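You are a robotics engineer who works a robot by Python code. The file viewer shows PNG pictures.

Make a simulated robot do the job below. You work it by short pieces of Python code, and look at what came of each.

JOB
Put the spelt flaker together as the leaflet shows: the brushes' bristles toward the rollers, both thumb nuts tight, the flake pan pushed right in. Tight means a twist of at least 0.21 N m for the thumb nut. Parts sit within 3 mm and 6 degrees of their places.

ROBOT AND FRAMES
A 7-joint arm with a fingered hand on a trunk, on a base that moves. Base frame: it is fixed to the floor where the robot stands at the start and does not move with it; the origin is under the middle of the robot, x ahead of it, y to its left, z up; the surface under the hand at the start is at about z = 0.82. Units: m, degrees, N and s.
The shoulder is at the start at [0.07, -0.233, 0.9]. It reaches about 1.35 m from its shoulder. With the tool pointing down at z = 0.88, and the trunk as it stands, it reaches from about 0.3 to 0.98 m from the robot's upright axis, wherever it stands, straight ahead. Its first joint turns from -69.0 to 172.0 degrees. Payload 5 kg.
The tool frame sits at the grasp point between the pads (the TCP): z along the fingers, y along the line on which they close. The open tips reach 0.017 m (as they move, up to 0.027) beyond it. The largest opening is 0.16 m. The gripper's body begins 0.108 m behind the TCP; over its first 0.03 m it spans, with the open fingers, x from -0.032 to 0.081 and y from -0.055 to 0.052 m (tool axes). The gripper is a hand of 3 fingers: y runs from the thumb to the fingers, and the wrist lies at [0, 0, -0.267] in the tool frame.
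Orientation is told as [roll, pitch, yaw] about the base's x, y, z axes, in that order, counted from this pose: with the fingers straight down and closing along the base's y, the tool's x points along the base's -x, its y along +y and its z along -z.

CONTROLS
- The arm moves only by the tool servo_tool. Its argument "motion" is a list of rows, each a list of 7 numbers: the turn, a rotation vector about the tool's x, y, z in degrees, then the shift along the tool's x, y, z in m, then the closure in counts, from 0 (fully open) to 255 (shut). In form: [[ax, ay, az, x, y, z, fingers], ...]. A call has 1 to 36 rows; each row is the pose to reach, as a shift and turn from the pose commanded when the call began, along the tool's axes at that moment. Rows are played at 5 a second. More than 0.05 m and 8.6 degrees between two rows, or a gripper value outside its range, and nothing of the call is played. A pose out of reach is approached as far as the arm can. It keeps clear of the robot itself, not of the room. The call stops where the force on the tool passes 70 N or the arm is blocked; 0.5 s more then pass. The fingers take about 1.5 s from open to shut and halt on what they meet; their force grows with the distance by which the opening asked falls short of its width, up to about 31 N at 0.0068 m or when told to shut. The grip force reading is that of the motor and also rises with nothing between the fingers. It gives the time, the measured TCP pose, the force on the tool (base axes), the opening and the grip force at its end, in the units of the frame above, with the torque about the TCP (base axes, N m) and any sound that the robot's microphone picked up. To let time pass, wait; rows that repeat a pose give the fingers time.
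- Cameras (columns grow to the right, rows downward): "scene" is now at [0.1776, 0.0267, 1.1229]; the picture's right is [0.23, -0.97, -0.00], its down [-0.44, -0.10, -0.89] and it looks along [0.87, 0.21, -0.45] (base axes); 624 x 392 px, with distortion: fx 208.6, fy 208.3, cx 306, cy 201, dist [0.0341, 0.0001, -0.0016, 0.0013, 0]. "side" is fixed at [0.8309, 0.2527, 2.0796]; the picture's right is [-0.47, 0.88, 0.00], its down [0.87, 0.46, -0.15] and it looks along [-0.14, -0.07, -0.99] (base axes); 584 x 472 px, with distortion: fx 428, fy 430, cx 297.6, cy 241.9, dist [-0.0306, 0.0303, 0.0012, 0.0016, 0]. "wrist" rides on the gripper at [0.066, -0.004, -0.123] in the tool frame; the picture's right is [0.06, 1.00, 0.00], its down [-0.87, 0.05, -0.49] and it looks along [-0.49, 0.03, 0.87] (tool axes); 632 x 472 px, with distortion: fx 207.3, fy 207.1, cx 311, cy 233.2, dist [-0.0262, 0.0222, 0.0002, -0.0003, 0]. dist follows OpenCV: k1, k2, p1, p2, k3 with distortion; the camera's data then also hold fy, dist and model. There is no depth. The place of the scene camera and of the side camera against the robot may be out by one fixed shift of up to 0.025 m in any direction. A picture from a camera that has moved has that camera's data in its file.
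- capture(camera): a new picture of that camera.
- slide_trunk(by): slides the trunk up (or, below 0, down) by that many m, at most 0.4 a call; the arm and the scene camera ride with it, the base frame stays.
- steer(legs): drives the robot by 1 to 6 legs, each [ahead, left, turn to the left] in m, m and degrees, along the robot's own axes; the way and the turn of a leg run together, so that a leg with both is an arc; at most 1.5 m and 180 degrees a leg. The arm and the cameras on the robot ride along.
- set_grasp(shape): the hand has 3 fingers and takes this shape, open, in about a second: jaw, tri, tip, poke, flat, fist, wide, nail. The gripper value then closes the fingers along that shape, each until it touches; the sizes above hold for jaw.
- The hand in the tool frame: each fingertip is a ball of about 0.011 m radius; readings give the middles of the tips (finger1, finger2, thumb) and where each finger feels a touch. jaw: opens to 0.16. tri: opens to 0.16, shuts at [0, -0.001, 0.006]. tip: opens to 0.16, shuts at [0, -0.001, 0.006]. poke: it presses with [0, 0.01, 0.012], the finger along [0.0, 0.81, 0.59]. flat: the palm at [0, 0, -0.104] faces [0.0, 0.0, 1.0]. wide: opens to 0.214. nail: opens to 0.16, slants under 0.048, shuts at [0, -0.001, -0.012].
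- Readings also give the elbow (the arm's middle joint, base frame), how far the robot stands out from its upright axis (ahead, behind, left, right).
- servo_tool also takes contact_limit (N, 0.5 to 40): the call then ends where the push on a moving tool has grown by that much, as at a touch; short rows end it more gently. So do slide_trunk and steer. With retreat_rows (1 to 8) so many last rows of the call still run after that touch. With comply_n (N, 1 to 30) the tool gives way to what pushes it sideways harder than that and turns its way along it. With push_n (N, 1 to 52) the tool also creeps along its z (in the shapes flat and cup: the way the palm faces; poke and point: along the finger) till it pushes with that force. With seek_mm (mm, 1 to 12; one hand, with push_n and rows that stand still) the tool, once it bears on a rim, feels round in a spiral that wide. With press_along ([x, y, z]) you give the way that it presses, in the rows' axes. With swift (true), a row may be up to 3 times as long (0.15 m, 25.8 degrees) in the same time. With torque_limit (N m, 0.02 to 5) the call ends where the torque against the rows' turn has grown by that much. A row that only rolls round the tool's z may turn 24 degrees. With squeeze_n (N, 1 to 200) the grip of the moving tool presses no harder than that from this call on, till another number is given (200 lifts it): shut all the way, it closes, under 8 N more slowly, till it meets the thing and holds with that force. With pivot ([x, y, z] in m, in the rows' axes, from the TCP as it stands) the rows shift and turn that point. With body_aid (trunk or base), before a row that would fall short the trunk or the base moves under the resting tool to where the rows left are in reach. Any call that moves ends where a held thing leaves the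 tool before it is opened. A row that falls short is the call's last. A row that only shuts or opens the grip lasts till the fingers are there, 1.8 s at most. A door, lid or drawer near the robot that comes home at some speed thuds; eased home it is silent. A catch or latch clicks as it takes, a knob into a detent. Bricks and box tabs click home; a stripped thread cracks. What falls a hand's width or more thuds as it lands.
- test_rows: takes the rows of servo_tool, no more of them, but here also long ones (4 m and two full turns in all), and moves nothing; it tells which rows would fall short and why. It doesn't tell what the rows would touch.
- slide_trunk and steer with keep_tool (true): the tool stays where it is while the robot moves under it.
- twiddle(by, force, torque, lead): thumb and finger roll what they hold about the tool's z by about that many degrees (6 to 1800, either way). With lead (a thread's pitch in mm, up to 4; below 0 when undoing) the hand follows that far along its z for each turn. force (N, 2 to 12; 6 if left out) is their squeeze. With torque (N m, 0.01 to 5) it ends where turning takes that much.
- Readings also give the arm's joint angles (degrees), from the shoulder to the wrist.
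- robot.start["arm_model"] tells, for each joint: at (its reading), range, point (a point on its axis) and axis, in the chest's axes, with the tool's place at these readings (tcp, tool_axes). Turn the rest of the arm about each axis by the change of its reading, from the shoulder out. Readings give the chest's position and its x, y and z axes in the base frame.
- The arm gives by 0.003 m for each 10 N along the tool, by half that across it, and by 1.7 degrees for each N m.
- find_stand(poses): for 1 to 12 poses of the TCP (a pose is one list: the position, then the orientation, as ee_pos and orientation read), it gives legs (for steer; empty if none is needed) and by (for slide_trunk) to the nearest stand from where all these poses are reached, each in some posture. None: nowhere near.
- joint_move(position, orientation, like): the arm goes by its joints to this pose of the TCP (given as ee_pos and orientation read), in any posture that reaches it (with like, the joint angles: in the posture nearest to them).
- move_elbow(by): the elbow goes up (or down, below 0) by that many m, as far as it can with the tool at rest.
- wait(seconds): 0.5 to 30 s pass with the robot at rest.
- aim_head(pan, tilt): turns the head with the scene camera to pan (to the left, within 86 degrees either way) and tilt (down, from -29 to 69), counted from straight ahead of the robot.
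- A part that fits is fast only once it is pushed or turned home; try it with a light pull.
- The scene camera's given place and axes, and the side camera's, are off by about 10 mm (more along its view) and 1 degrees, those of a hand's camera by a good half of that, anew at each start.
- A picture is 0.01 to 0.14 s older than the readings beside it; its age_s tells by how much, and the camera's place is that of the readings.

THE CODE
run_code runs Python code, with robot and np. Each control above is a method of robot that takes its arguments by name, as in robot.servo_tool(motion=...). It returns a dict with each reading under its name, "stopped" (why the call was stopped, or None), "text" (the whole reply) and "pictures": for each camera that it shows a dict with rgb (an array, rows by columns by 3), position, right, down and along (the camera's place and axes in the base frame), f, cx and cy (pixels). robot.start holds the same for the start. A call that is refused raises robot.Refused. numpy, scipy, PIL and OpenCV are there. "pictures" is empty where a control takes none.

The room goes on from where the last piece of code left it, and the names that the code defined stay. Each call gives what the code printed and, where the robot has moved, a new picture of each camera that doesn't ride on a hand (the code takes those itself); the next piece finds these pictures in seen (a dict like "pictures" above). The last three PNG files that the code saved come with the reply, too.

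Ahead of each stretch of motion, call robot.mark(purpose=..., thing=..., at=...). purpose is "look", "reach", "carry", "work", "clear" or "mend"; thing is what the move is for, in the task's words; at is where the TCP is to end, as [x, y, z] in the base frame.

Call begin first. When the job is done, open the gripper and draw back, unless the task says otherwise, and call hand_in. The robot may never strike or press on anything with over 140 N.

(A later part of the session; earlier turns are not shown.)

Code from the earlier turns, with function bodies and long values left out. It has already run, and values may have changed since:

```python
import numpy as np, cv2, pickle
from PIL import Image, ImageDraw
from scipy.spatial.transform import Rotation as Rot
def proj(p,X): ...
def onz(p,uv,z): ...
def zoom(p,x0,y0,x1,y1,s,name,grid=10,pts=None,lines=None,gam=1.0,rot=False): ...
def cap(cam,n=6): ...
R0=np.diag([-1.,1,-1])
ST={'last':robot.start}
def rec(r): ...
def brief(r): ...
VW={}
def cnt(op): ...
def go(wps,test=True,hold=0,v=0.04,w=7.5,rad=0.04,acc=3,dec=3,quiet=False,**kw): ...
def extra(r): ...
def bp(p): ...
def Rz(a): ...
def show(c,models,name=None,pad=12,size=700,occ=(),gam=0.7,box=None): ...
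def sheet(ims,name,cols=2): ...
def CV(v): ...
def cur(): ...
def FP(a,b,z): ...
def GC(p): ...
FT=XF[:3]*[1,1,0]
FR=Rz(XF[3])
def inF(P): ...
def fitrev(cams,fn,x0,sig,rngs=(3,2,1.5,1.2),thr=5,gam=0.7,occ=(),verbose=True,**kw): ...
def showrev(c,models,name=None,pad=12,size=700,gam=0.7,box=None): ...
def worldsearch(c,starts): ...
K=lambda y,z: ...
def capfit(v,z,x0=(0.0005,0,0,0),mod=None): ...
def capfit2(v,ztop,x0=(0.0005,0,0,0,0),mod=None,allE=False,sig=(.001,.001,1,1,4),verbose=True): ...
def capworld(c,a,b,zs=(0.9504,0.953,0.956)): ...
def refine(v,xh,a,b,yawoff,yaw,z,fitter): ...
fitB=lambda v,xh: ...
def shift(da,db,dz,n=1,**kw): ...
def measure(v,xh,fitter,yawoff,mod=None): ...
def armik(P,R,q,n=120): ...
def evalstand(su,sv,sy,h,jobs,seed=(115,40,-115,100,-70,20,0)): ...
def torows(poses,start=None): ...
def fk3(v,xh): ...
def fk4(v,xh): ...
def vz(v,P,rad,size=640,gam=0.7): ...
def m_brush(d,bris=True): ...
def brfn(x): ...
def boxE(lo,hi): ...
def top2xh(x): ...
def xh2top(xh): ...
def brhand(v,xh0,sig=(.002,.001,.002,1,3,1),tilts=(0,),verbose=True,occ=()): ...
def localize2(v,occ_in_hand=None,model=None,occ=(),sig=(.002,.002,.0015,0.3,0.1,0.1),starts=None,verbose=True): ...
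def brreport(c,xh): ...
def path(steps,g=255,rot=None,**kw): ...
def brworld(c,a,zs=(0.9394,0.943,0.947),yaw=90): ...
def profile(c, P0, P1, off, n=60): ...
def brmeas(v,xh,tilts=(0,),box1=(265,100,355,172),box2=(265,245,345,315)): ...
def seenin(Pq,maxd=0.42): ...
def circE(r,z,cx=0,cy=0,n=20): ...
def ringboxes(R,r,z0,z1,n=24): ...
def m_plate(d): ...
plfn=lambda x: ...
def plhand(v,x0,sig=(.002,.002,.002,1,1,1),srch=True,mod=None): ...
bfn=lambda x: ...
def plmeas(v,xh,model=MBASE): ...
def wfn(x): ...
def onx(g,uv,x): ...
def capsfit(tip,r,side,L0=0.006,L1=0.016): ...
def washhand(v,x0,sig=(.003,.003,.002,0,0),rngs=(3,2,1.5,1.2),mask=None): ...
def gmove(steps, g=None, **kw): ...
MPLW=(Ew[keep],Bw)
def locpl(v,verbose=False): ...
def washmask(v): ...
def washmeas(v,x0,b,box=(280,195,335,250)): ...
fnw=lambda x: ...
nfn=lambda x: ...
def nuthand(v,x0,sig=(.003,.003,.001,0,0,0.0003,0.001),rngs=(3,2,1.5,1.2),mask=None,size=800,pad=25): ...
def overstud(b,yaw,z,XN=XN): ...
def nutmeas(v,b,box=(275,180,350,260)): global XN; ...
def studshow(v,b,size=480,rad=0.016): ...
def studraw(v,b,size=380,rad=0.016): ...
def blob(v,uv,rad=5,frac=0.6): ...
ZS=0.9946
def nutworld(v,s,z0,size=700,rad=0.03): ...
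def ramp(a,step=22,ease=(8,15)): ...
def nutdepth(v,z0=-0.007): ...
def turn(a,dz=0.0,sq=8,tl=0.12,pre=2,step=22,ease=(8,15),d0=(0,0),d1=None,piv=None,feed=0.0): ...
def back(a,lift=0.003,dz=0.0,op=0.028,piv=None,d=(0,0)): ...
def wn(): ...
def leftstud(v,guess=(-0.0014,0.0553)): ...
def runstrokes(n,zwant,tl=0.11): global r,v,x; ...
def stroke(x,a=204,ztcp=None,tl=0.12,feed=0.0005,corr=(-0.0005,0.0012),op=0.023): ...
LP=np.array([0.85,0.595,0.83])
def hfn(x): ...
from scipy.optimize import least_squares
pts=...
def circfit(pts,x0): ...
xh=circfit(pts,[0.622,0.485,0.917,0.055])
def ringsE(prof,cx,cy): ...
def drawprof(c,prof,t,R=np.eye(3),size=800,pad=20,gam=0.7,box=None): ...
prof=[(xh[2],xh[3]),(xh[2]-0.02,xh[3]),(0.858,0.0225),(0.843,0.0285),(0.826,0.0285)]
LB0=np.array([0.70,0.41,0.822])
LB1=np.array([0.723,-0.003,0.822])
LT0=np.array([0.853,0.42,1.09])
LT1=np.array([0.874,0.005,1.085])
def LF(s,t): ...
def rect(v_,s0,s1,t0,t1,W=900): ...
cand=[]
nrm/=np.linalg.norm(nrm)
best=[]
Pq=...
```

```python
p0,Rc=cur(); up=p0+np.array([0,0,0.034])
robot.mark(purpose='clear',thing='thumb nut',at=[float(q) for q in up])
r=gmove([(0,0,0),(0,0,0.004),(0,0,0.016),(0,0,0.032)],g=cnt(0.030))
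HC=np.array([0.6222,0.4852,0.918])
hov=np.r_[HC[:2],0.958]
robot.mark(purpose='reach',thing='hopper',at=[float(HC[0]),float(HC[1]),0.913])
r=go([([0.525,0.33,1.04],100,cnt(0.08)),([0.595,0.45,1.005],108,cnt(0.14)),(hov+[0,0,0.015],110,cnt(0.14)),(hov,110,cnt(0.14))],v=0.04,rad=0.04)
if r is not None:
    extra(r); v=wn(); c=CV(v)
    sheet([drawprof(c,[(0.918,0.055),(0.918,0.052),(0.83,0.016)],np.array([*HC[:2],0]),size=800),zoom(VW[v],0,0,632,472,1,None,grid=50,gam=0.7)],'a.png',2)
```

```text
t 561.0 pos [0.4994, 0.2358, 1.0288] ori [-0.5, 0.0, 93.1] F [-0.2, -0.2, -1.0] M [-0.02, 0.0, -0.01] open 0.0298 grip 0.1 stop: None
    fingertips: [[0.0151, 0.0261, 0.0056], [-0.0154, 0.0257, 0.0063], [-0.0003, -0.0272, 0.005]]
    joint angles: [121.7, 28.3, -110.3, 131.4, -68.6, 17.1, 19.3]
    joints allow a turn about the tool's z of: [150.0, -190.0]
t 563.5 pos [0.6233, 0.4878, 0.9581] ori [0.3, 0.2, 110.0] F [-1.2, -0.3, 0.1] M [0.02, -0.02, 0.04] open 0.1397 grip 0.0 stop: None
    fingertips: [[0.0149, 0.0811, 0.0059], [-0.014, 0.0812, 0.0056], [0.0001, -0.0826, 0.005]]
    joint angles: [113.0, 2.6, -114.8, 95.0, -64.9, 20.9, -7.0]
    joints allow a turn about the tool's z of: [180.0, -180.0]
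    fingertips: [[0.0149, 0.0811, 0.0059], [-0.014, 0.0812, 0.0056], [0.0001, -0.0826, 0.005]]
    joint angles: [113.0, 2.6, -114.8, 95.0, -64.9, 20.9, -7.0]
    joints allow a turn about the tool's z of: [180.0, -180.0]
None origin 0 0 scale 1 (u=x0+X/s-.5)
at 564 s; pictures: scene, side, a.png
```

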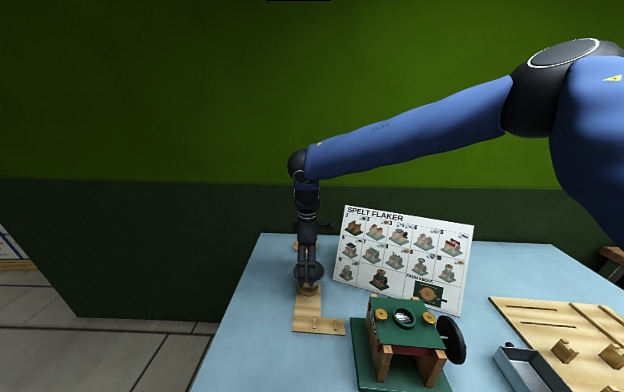

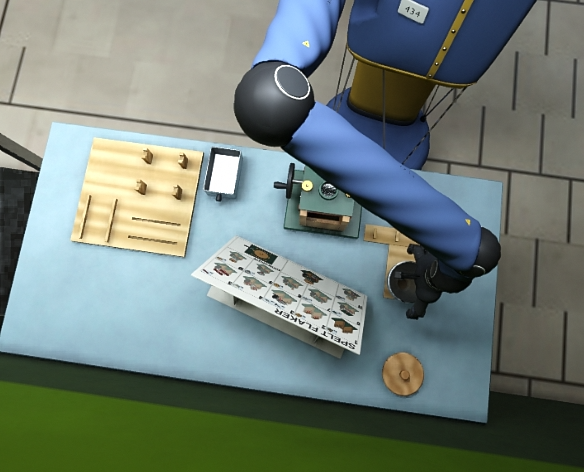

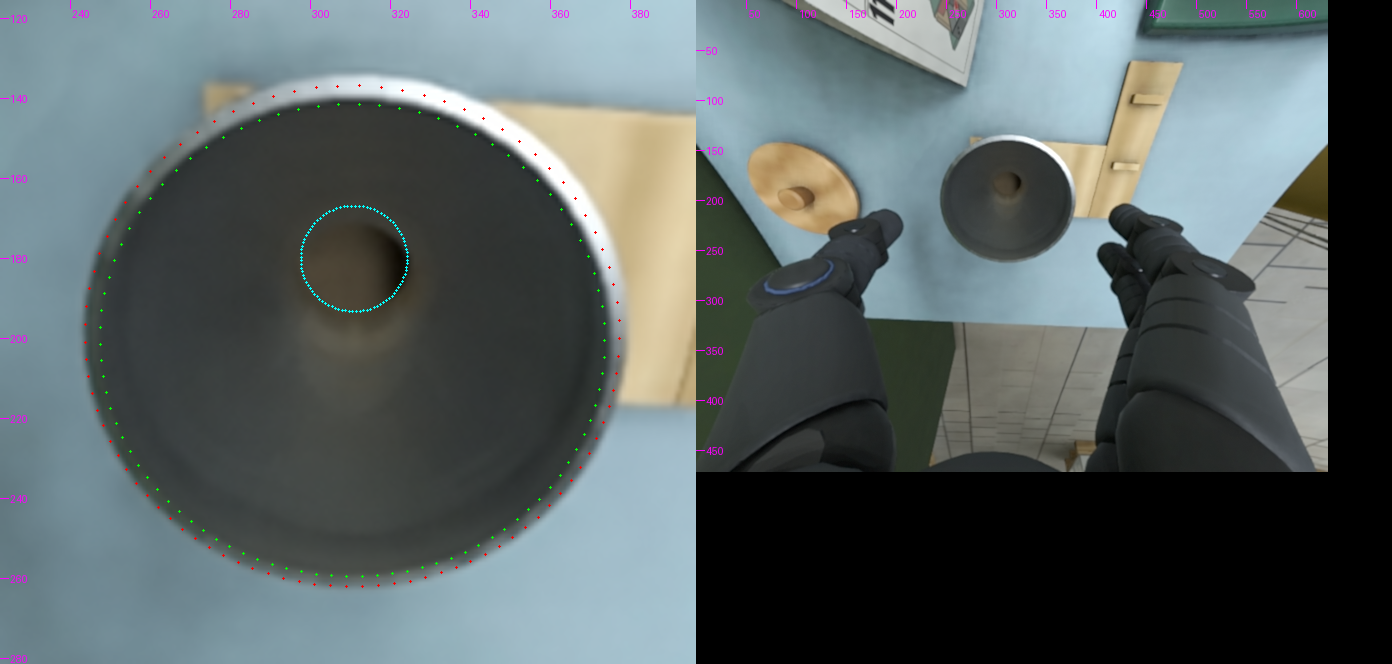

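```python
vh=v
def hopfn(x): return ([[-1e-5,0,x[5]],[1e-5,2e-5,x[6]]],np.array(x[:3]),Rot.from_rotvec(np.radians([x[3],x[4],0])).as_matrix())
def hophand(v,x0,sig,rngs=(2,1.5,1.2,1.0),mask=None):
    g=GC(VW[v])
    if mask is not None: g['mask']=mask
    x=fitrev([g],hopfn,x0,sig,rngs=rngs,nc=72,nl=1); return x,showrev(g,[hopfn(x)],size=800,pad=15,gam=0.6)
c=CV(v); G=c['tR']@R0.T; x0=G.T@(HC-c['tp']); print(x0)
xhh,im=hophand(v,[x0[0]-0.0005,x0[1]+0.0003,x0[2],0,0,0.056,0.0528],(.002,.002,.0003,0.3,0.3,.001,.001))
print('world',c['tp']+G@xhh[:3])
ptsL={v:[(52.5,180),(87,141.7),(163.5,200),(120,154.5),(75,216)],'w99':[(241,332),(286.5,335),(268,349.8)],'w172':[(230.7,360),(276.7,363),(257,375.6)]}
im2=vz(v,np.array([0.85,0.595,0.835]),0.075,size=800)
sheet([im,im2],'a.png',2)
```

```text
[-0.0016  0.0017 -0.0398]
fitrev n 76 rms px 0.21 x [-0.0028  0.0025 -0.0398 -0.3459  0.0636  0.0556  0.0528] sd [0.0002 0.0001 0.0003 0.4623 0.3016 0.0002 0.001 ]
world [0.6218 0.4838 0.918 ]
at 564 s; pictures: a.png
```

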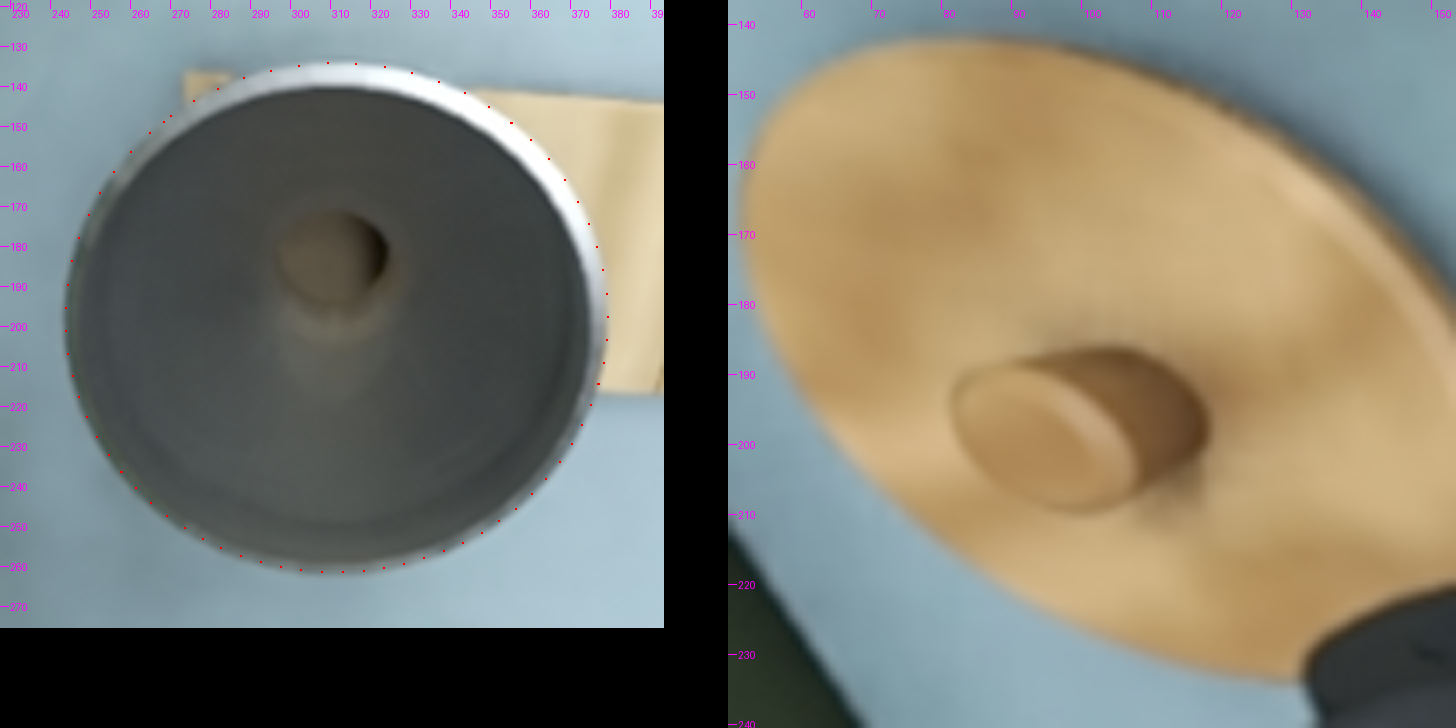

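```python
dx,dy=-0.0028,0.0015
r=gmove([(dx*f,dy*f,z) for f,z in [(0.4,-0.006),(0.9,-0.018),(1,-0.031),(1,-0.040),(1,-0.0445),(1,-0.0455)]],g=cnt(0.132),contact_limit=3)
if r['stopped'] is None:
    v=wn(); xhh,im=hophand(v,[0,0.001,0.0055,0,0,0.0556,0.0528],(.002,.002,.002,0.3,0.3,.00003,.001),rngs=(4,3,2,1.5,1.2),mask=washmask(v)); sheet([im,zoom(VW[v],0,0,632,472,1,None,grid=50,gam=0.7)],'a.png',2)
```

```text
t 565.9 pos [0.6213, 0.4841, 0.9102] ori [0.2, 0.3, 109.8] F [0.3, 0.9, 0.6] M [0.02, 0.01, 0.02] open 0.1304 grip 0.2 stop: None
    fingertips: [[0.0153, 0.0752, 0.0065], [-0.0149, 0.0761, 0.0069], [0.0002, -0.0784, 0.0046]]
    joint angles: [109.7, 2.6, -116.2, 95.2, -63.5, 17.3, -6.8]
    joints allow a turn about the tool's z of: [180.0, -180.0]
fitrev n 123 rms px 0.18 x [ 0.0009  0.0003  0.0081 -0.5158 -0.3935  0.0556  0.0528] sd [0.0001 0.0001 0.0001 0.146  0.1842 0.     0.001 ]
None origin 0 0 scale 1 (u=x0+X/s-.5)
at 566 s; pictures: scene, side, a.png
```

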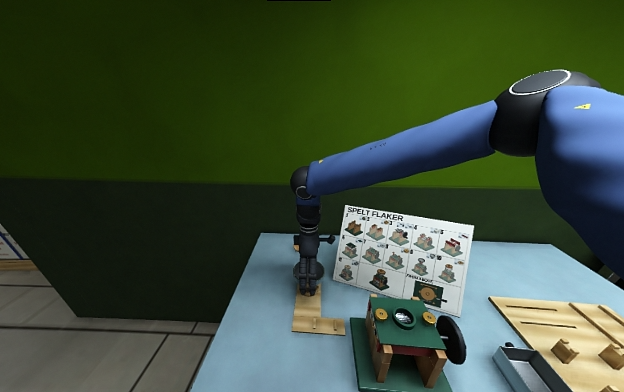

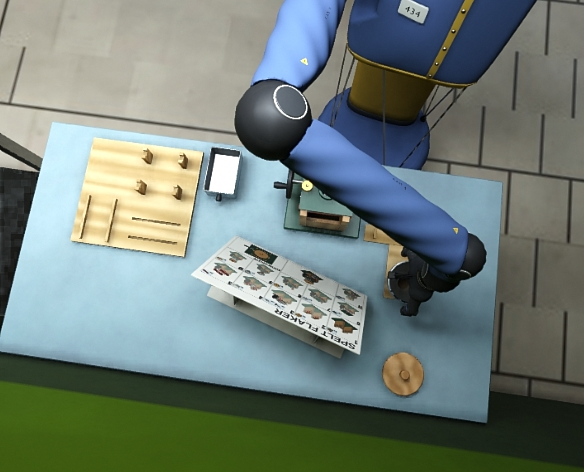

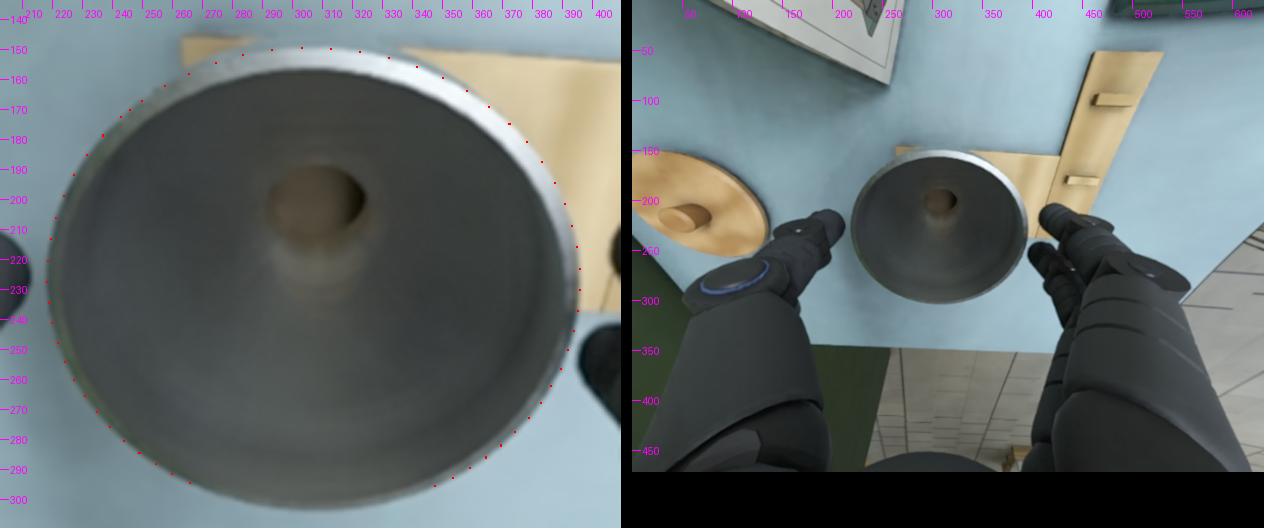

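```python
rows=[[0,0,0,-0.0006,-0.0005,0,255]]*5
r=rec(robot.servo_tool(motion=[[float(q) for q in w_] for w_ in rows],squeeze_n=18)); ST['g']=255; brief(r); extra(r)
v=wn(); xhh,im=hophand(v,xhh,(.002,.002,.002,1,1,.00003,.001),rngs=(3,2,1.5,1.2),mask=washmask(v)); sheet([im,zoom(VW[v],0,0,632,472,1,None,grid=50,gam=0.7)],'a.png',2)
```

```text
t 568.3 pos [0.6219, 0.4826, 0.9101] ori [0.3, 0.1, 109.9] F [-1.3, -0.2, 0.5] M [-0.01, 0.06, 0.01] open 0.1034 grip 17.7 stop: None
    mean force: [-1.43, -0.33, 0.46]
    fingertips: [[0.0157, 0.0609, 0.006], [-0.0148, 0.0622, 0.0072], [-0.0004, -0.0656, 0.0058]]
    touch: [[0.012, 0.054, 0.0061], [-0.014, 0.0552, 0.0062], [0.0009, -0.0569, 0.0039]]
    joint angles: [109.7, 2.6, -116.2, 95.1, -63.5, 17.4, -6.9]
    joints allow a turn about the tool's z of: [180.0, -180.0]
fitrev n 93 rms px 0.12 x [ 0.0012 -0.0008  0.0083  0.0584 -0.3513  0.0556  0.0528] sd [0.0001 0.0001 0.0002 0.1527 0.2544 0.     0.001 ]
None origin 0 0 scale 1 (u=x0+X/s-.5)
at 568 s; pictures: scene, side, a.png
```

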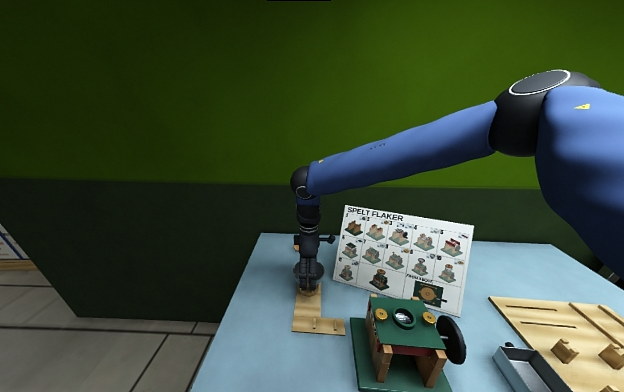

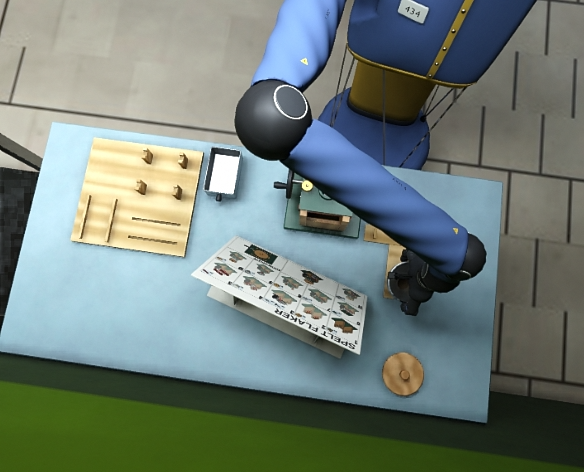

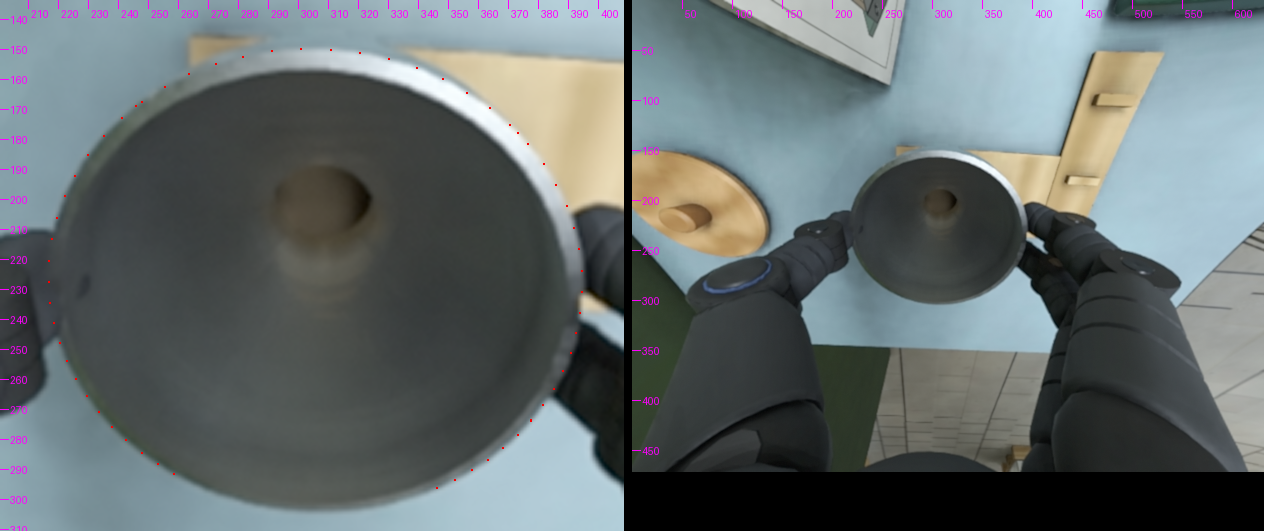

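```python
p0,Rc=cur()
off=Rz(110)@np.array([xhh[0],xhh[1],0])
hov=FP(0.0007,0.001,1.092)-off
robot.mark(purpose='carry',thing='hopper',at=[float(hov[0]),float(hov[1]),1.054])
r=go([(p0+[0,0,0.06],110),([0.605,0.45,1.05],110),([0.555,0.31,1.118],110),(hov+[0,0,0.022],110),(hov,110)],v=0.036,rad=0.04,acc=5)
if r is not None:
    extra(r); v=wn(); xhh,im=hophand(v,xhh,(.002,.002,.002,1,1,.00003,.001),rngs=(3,2,1.5,1.2),mask=washmask(v)); c=CV(v)
    ps=cap('scene',8)
    sheet([im,show(c,[(*MPLW,FT,FR)],size=800,pad=50),zoom(ps,360,230,460,350,7,None)],'a.png',2)
```

```text
t 572.1 pos [0.5183, 0.1842, 1.0937] ori [-0.1, 0.1, 110.1] F [0.5, 1.1, -1.3] M [0.01, -0.04, -0.02] open 0.1032 grip 18.1 stop: None
    fingertips: [[0.0145, 0.0606, 0.0061], [-0.0148, 0.0622, 0.0072], [-0.0004, -0.0656, 0.0058]]
    touch: [[0.0124, 0.0541, 0.0062], [-0.0143, 0.0538, 0.0068], [-0.0004, -0.0568, 0.003]]
    joint angles: [128.7, 34.7, -111.0, 131.1, -71.0, 24.8, -4.6]
    joints allow a turn about the tool's z of: [170.0, -170.0]
    fingertips: [[0.0145, 0.0606, 0.0061], [-0.0148, 0.0622, 0.0072], [-0.0004, -0.0656, 0.0058]]
    touch: [[0.0124, 0.0541, 0.0062], [-0.0143, 0.0538, 0.0068], [-0.0004, -0.0568, 0.003]]
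    joint angles: [128.7, 34.7, -111.0, 131.1, -71.0, 24.8, -4.6]
    joints allow a turn about the tool's z of: [170.0, -170.0]
fitrev n 93 rms px 0.36 x [ 0.0012 -0.0009  0.0085  0.0886  0.166   0.0556  0.0528] sd [0.0001 0.0001 0.0002 0.183  0.2852 0.     0.001 ]
None origin 360 230 scale 7 (u=x0+X/s-.5)
at 572 s; pictures: scene, side, a.png
```

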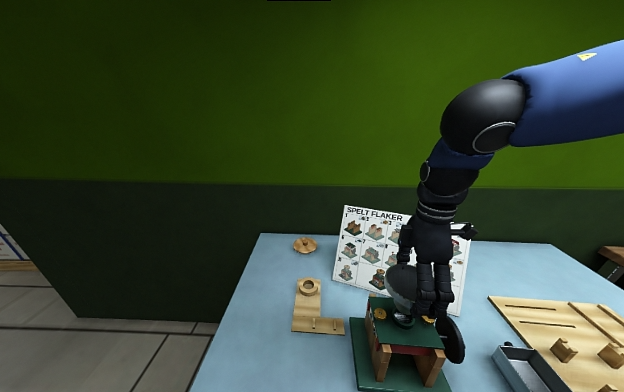

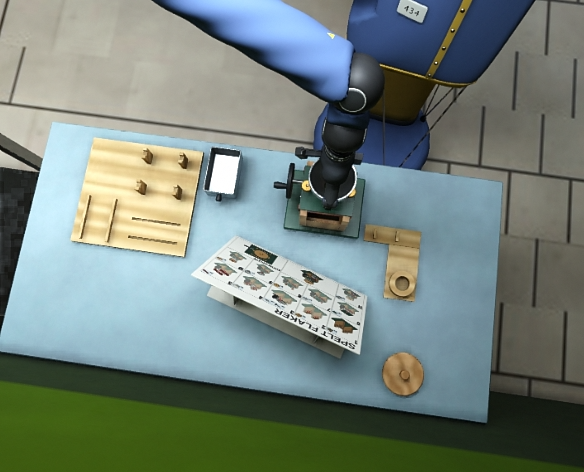

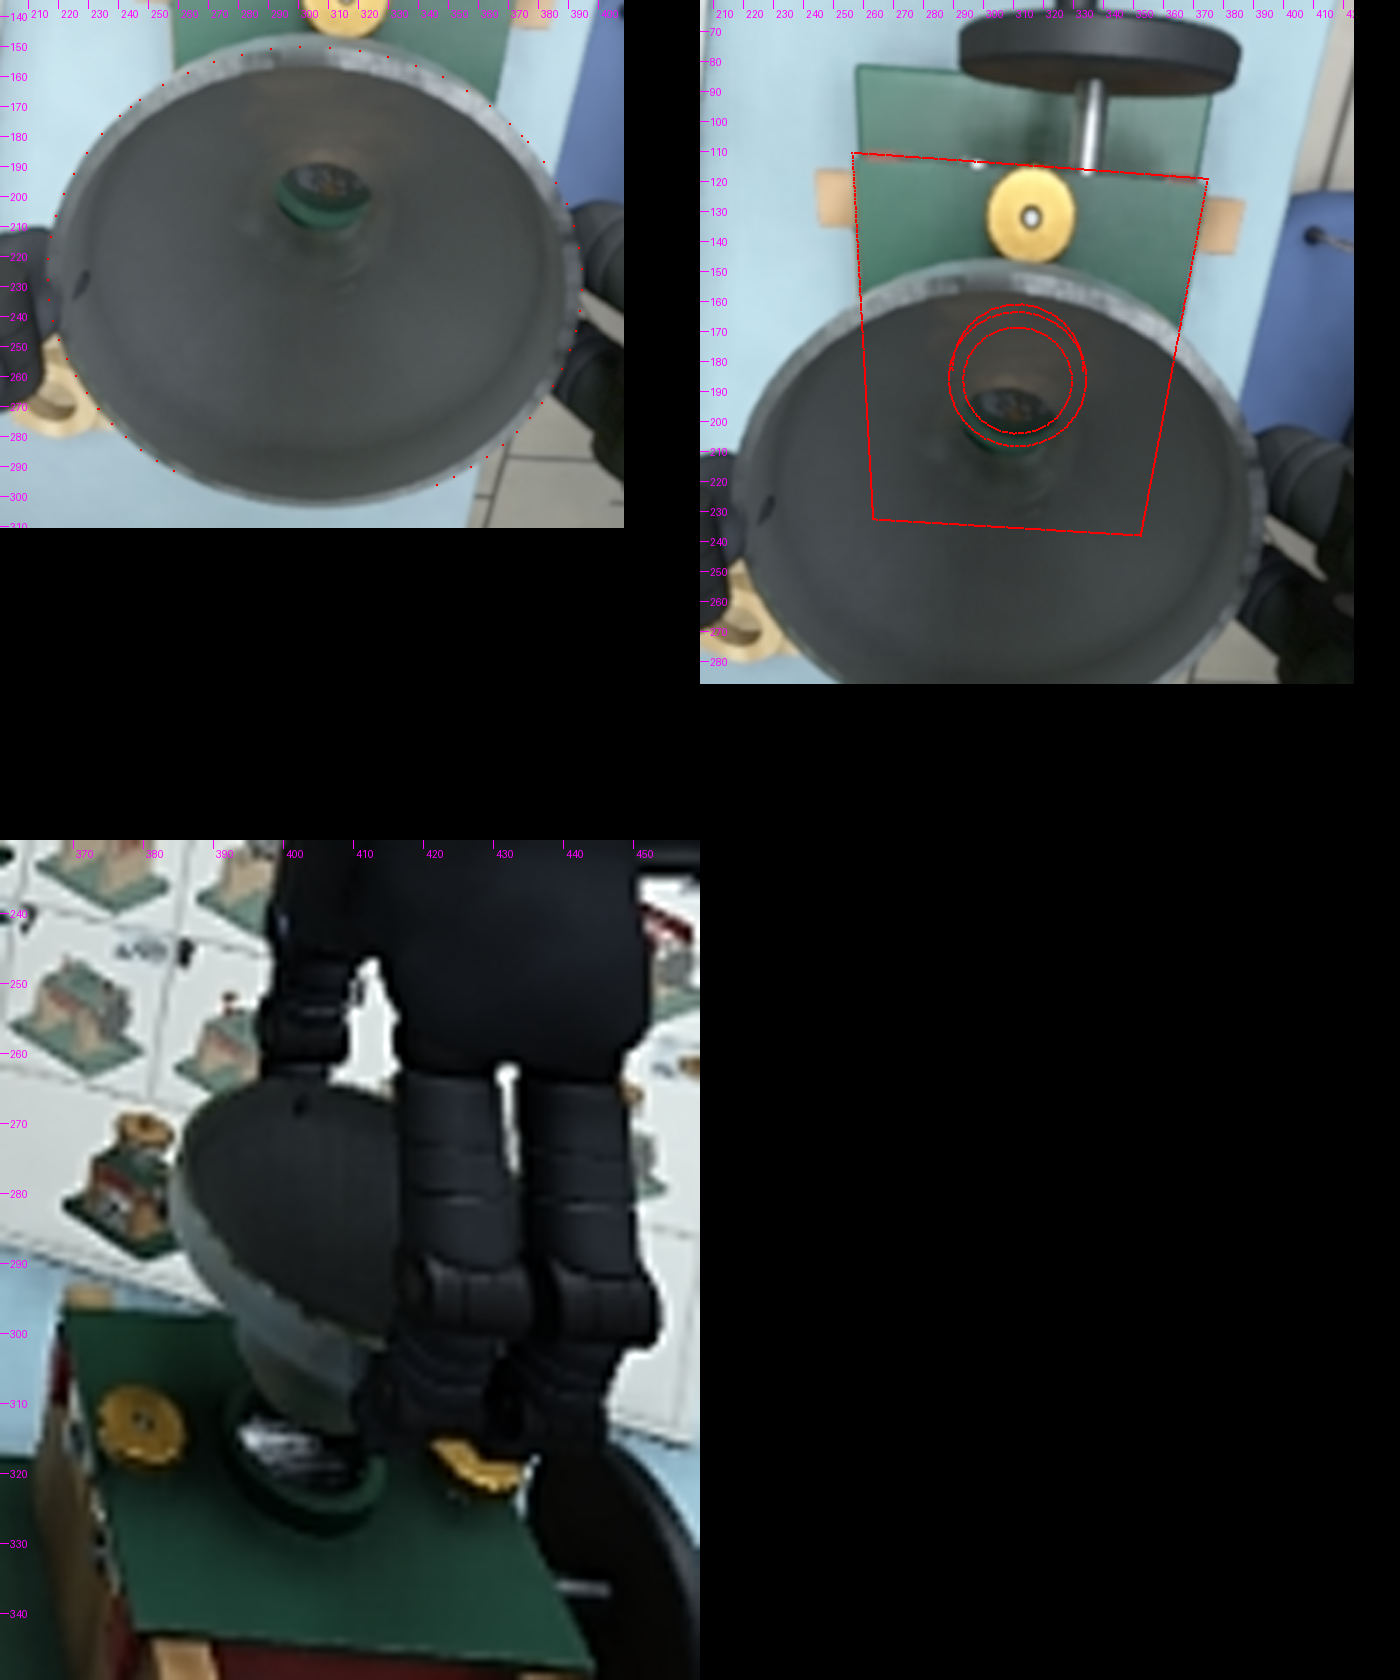

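```python
def hopmask(v,xhh):
    g=GC(VW[v]); m=np.zeros(g['rgb'].shape[:2],np.uint8); th=np.linspace(0,2*np.pi,90); R=Rot.from_rotvec(np.radians([xhh[3],xhh[4],0])).as_matrix()
    P=np.vstack([np.c_[0.057*np.cos(th),0.057*np.sin(th),np.full(90,z)] for z in (0,-0.024)])@R.T+xhh[:3]
    cv2.fillConvexPoly(m,cv2.convexHull(np.round(proj(g,P)).astype(np.int32)),1)
    return m>0
def hopmeas(v,x0):
    VW[v].pop('mask',None)
    x,im=hophand(v,x0,(.002,.002,.002,1,1,.00003,.001),rngs=(3,2,1.5,1.2),mask=washmask(v))
    VW[v]['mask']=hopmask(v,x); c=locpl(v,verbose=True)
    G=c['tR']@R0.T; R=Rot.from_rotvec(np.radians([x[3],x[4],0])).as_matrix()
    top=inF(c['tp']+G@x[:3]); bot=inF(c['tp']+G@(x[:3]+R@np.array([0,0,-0.088]))); print('rim',top,'spigot',bot)
    uv=proj(c,FP(-0.0006,-0.0573,ZS))[0]; b_=blob(v,uv,3,0.5); print('stud tip seen at',inF(np.ravel(onz(c,b_,ZS))))
    g=GC(VW[v])
    sheet([show(c,[(*MPLW,FT,FR)],size=800,box=(240,95,390,230)),drawprof(c,[(0.989,0.020),(0.989,0.0253),(0.975,0.020)],FP(0,0,0),size=800,box=(280,170,340,230),gam=0.5)],'a.png',2)
    return x,c,top,bot
xhh,c,top,bot=hopmeas(v,xhh)
```

```text
fitrev n 93 rms px 0.35 x [ 0.0012 -0.0009  0.0085  0.0851  0.2052  0.0556  0.0528] sd [0.0001 0.0001 0.0002 0.1827 0.2811 0.     0.001 ]
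   34.0 [-0.0001  0.0016  0.0022] [-0.0118  0.0002  0.0002]
   34.0 [-0.0001  0.0016  0.0022] [-0.0049 -0.      0.0007]
   34.0 [-0.0001  0.0016  0.0022] [-0.0101  0.0004 -0.0007]
   34.0 [-0.0001  0.0016  0.0022] [-0.0125 -0.0005 -0.0001]
   25.6 [ 0.0001 -0.0008  0.0022] [-0.2872  0.0003  0.0001]
D [ 0.0006 -0.0015 -0.0022 -0.      0.      0.0002]
rim [0.0027 0.     1.0999] spigot [ 0.0027 -0.0003  1.0119]
stud tip seen at [-0.0008 -0.0574  0.9946]
at 572 s; pictures: a.png
```

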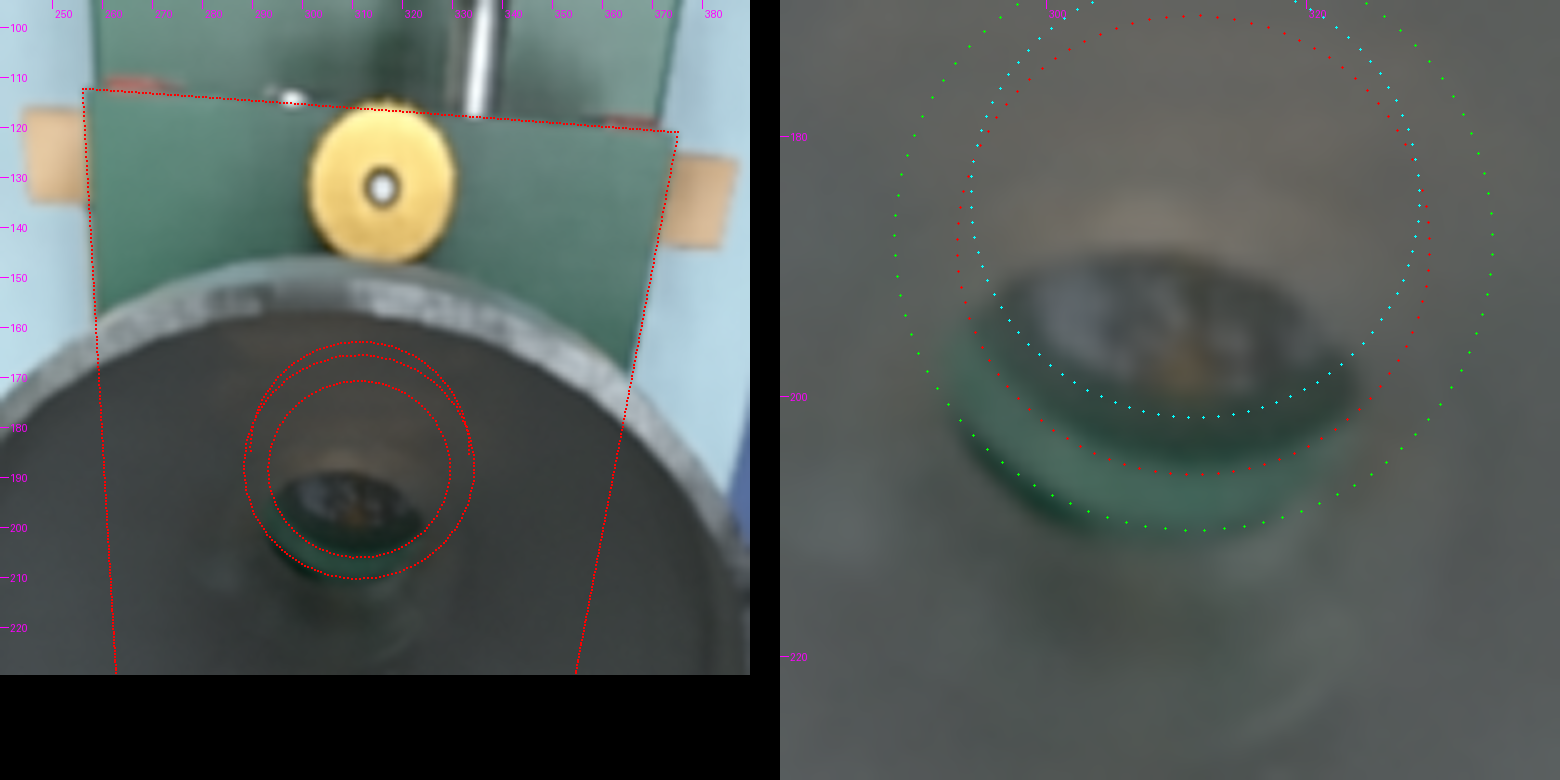

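```python
da,db=-0.0027,0.0002
r=path([(da*0.6,db,-0.004),(da,db,-0.010),(da,db,-0.014),(da,db,-0.016)],contact_limit=2.5)
v=wn(); xhh,c,top,bot=hopmeas(v,xhh)
```

```text
t 573.3 pos [0.5177, 0.1825, 1.0759] ori [0.0, 0.1, 110.1] F [0.9, 0.2, -0.6] M [-0.01, -0.01, -0.01] open 0.1032 grip 17.8 stop: None
   F in frame [ 0.9141 -0.1198 -0.6   ] M [-0.0128 -0.006  -0.01  ]
fitrev n 87 rms px 0.27 x [ 0.0013 -0.001   0.0081  0.0183 -0.2092  0.0556  0.0528] sd [0.0001 0.0001 0.0002 0.1662 0.2675 0.     0.001 ]
   34.8 [-0.0002  0.001   0.0019] [-0.0571 -0.0014 -0.0004]
   34.7 [-0.      0.001   0.0013] [-0.0327 -0.0007  0.0004]
   34.8 [-0.0002  0.001   0.0019] [-0.0546 -0.0012 -0.0011]
   34.8 [-0.0002  0.001   0.0019] [-0.0569 -0.002  -0.0007]
   25.7 [-0.0001 -0.0012  0.0019] [-0.2008 -0.0015 -0.0005]
D [ 0.0005 -0.0009 -0.0019  0.      0.      0.001 ]
rim [ 0.0009 -0.0001  1.0823] spigot [0.0008 0.0002 0.9943]
stud tip seen at [-0.0005 -0.0574  0.9946]
at 573 s; pictures: scene, side, a.png
```

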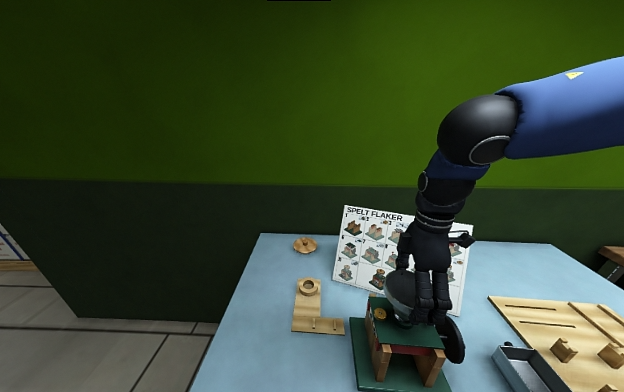

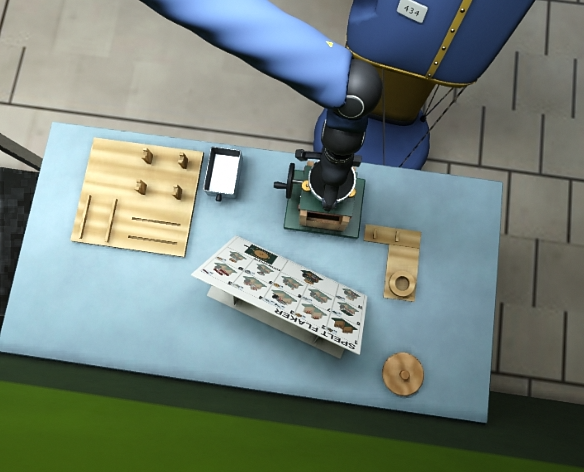

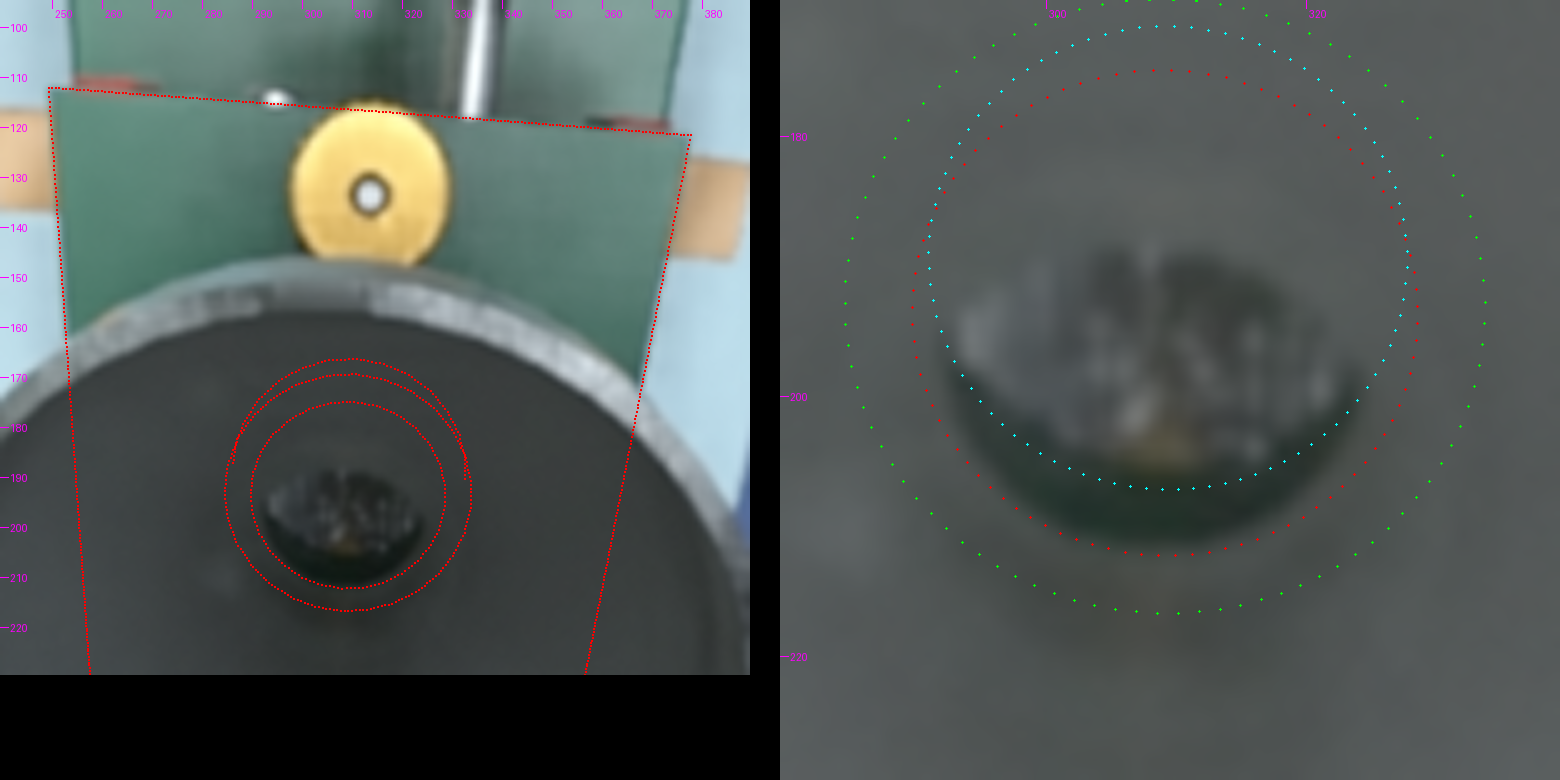

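```python
da,db=-0.0008,0.0
r=path([(da,db,-z) for z in (0.002,0.005,0.008,0.011,0.014,0.017,0.020,0.023,0.026,0.029)],contact_limit=4); extra(r)
v=wn(); xhh,c,top,bot=hopmeas(v,xhh)
ps=cap('scene',8); zoom(ps,360,250,460,350,8,'b.png',gam=0.7)
```

```text
t 575.7 pos [0.515, 0.1827, 1.0552] ori [-0.1, 0.1, 110.1] F [1.1, -0.2, -0.7] M [-0.01, -0.06, 0.0] open 0.1027 grip 18.1 stop: stopped in row 10: the force on the tool changed by as much as was asked; the commanded pose now lies on the row's line, as far along as the tool got
   F in frame [ 0.9653 -0.5641 -0.7   ] M [-0.0299 -0.053   0.    ]
    fingertips: [[0.0145, 0.0606, 0.0061], [-0.0148, 0.0622, 0.0072], [-0.0004, -0.0656, 0.0058]]
    touch: [[0.0126, 0.0534, 0.0058], [-0.0138, 0.054, 0.007], [0.0001, -0.0573, 0.0032]]
    joint angles: [125.7, 34.4, -112.4, 132.5, -69.7, 20.3, -3.2]
    joints allow a turn about the tool's z of: [170.0, -170.0]
    stopped in row 10: the force on the tool changed by as much as was asked; the commanded pose now lies on the row's line, as far along as the tool got
fitrev n 91 rms px 0.39 x [ 0.0014 -0.0012  0.0083  0.2603  0.4314  0.0556  0.0528] sd [0.0001 0.0001 0.0002 0.1693 0.2894 0.     0.001 ]
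   35.2 [-0.001   0.0015  0.0018] [-0.1102 -0.0016 -0.0003]
   17.0 [0.0019 0.0007 0.0013] [ 1.1609 -0.0001 -0.    ]
   35.2 [-0.001   0.0015  0.0018] [-0.1083 -0.0014 -0.0009]
   35.2 [-0.001   0.0015  0.0018] [-0.1103 -0.0021 -0.0004]
   26.2 [-0.001  -0.0005  0.0018] [-0.1604 -0.0019 -0.0004]
D [ 0.0015 -0.0011 -0.0018  0.      0.      0.0019]
rim [-0.0002  0.0004  1.0613] spigot [-0.0006 -0.0003  0.9733]
stud tip seen at [-0.0002 -0.0573  0.9946]
b.png origin 360 250 scale 8 (u=x0+X/s-.5)
at 576 s; pictures: scene, side, a.png, b.png
```

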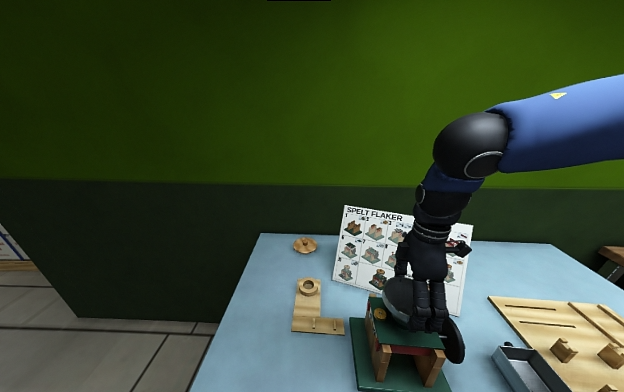

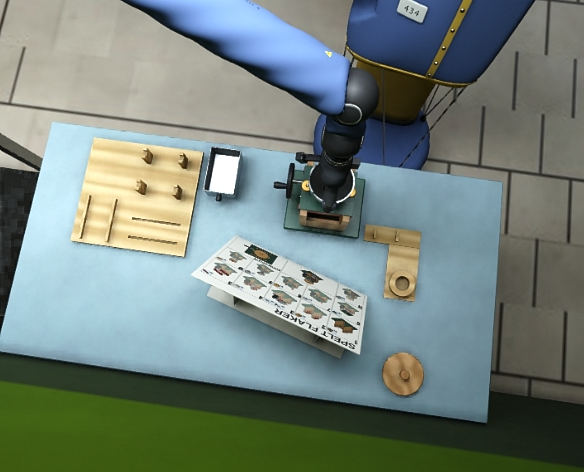

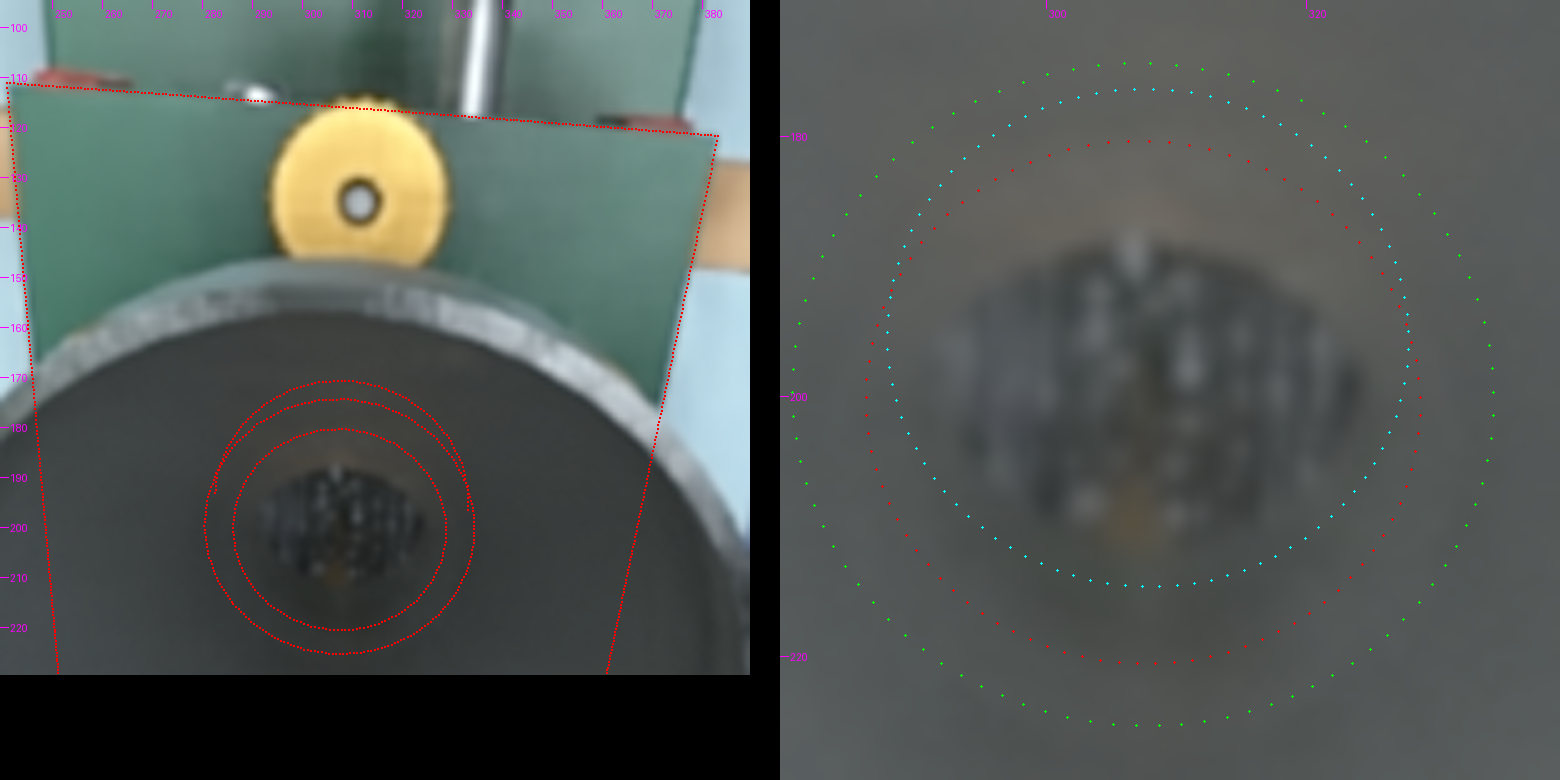

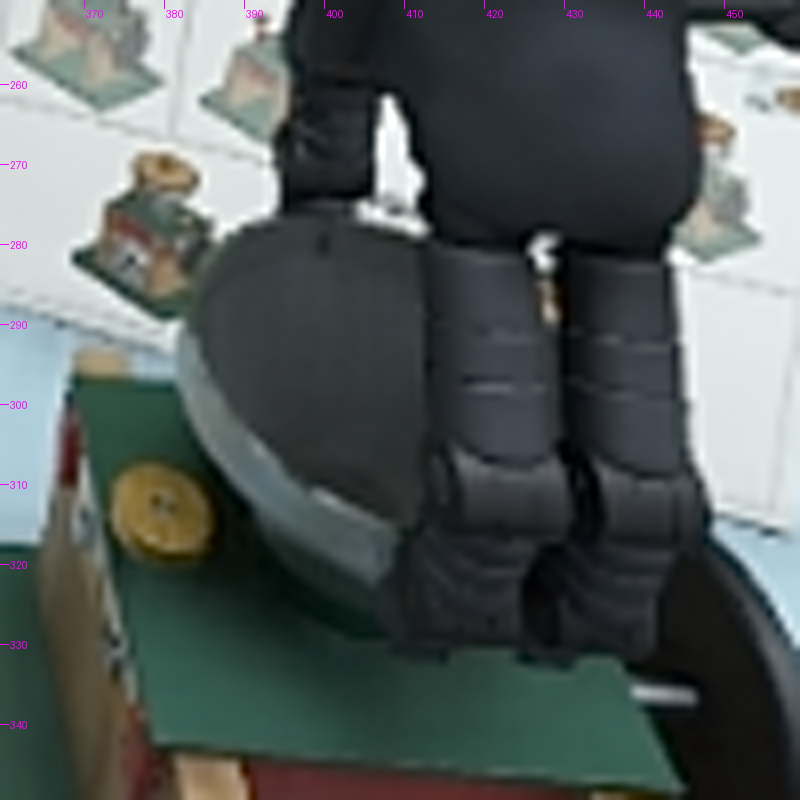

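```python
robot.mark(purpose='work',thing='hopper',at=[0.515,0.1827,1.054])
r=path([(0.0003,-0.0002,0)]*6,push_n=8); extra(r); print([l for l in r['text'].split('\n') if 'sound' in l or 'click' in l])
v=wn(); xhh,c,top,bot=hopmeas(v,xhh)
```

```text
t 577.1 pos [0.5157, 0.182, 1.0537] ori [-0.2, 0.0, 110.1] F [-0.7, -0.7, 6.5] M [0.01, -0.09, -0.02] open 0.1027 grip 18.5 stop: None
   F in frame [-0.8972 -0.4184  6.5   ] M [-0.0214 -0.088  -0.02  ]
    mean force: [-0.32, -1.42, 5.96]
    fingertips: [[0.0145, 0.0606, 0.0061], [-0.0148, 0.0622, 0.0072], [-0.0004, -0.0656, 0.0058]]
    touch: [[0.0119, 0.054, 0.0059], [-0.0138, 0.0539, 0.007], [-0.0001, -0.0571, 0.003]]
    joint angles: [125.5, 34.5, -112.4, 132.5, -69.7, 20.1, -3.4]
    joints allow a turn about the tool's z of: [170.0, -170.0]
[]
fitrev n 93 rms px 0.31 x [ 0.0014 -0.001   0.0087  0.1049 -0.0174  0.0556  0.0528] sd [0.0001 0.0001 0.0002 0.1685 0.2719 0.     0.001 ]
   34.4 [-0.0001  0.0014  0.0017] [-0.1598 -0.0015 -0.0005]
   32.7 [ 0.0004  0.0014 -0.0002] [-0.1416  0.0001  0.0005]
   34.4 [-0.0001  0.0014  0.0017] [-0.1581 -0.0013 -0.0011]
   34.4 [-0.0001  0.0014  0.0017] [-0.1597 -0.002  -0.0007]
   26.4 [-0.0001 -0.0006  0.0017] [-0.1623 -0.0016 -0.0005]
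D [ 0.0006 -0.0012 -0.0017  0.      0.      0.0028]
rim [-0.0005 -0.0002  1.0611] spigot [-0.0003 -0.0001  0.9731]
stud tip seen at [-0.     -0.0579  0.9946]
at 577 s; pictures: scene, side, a.png
```

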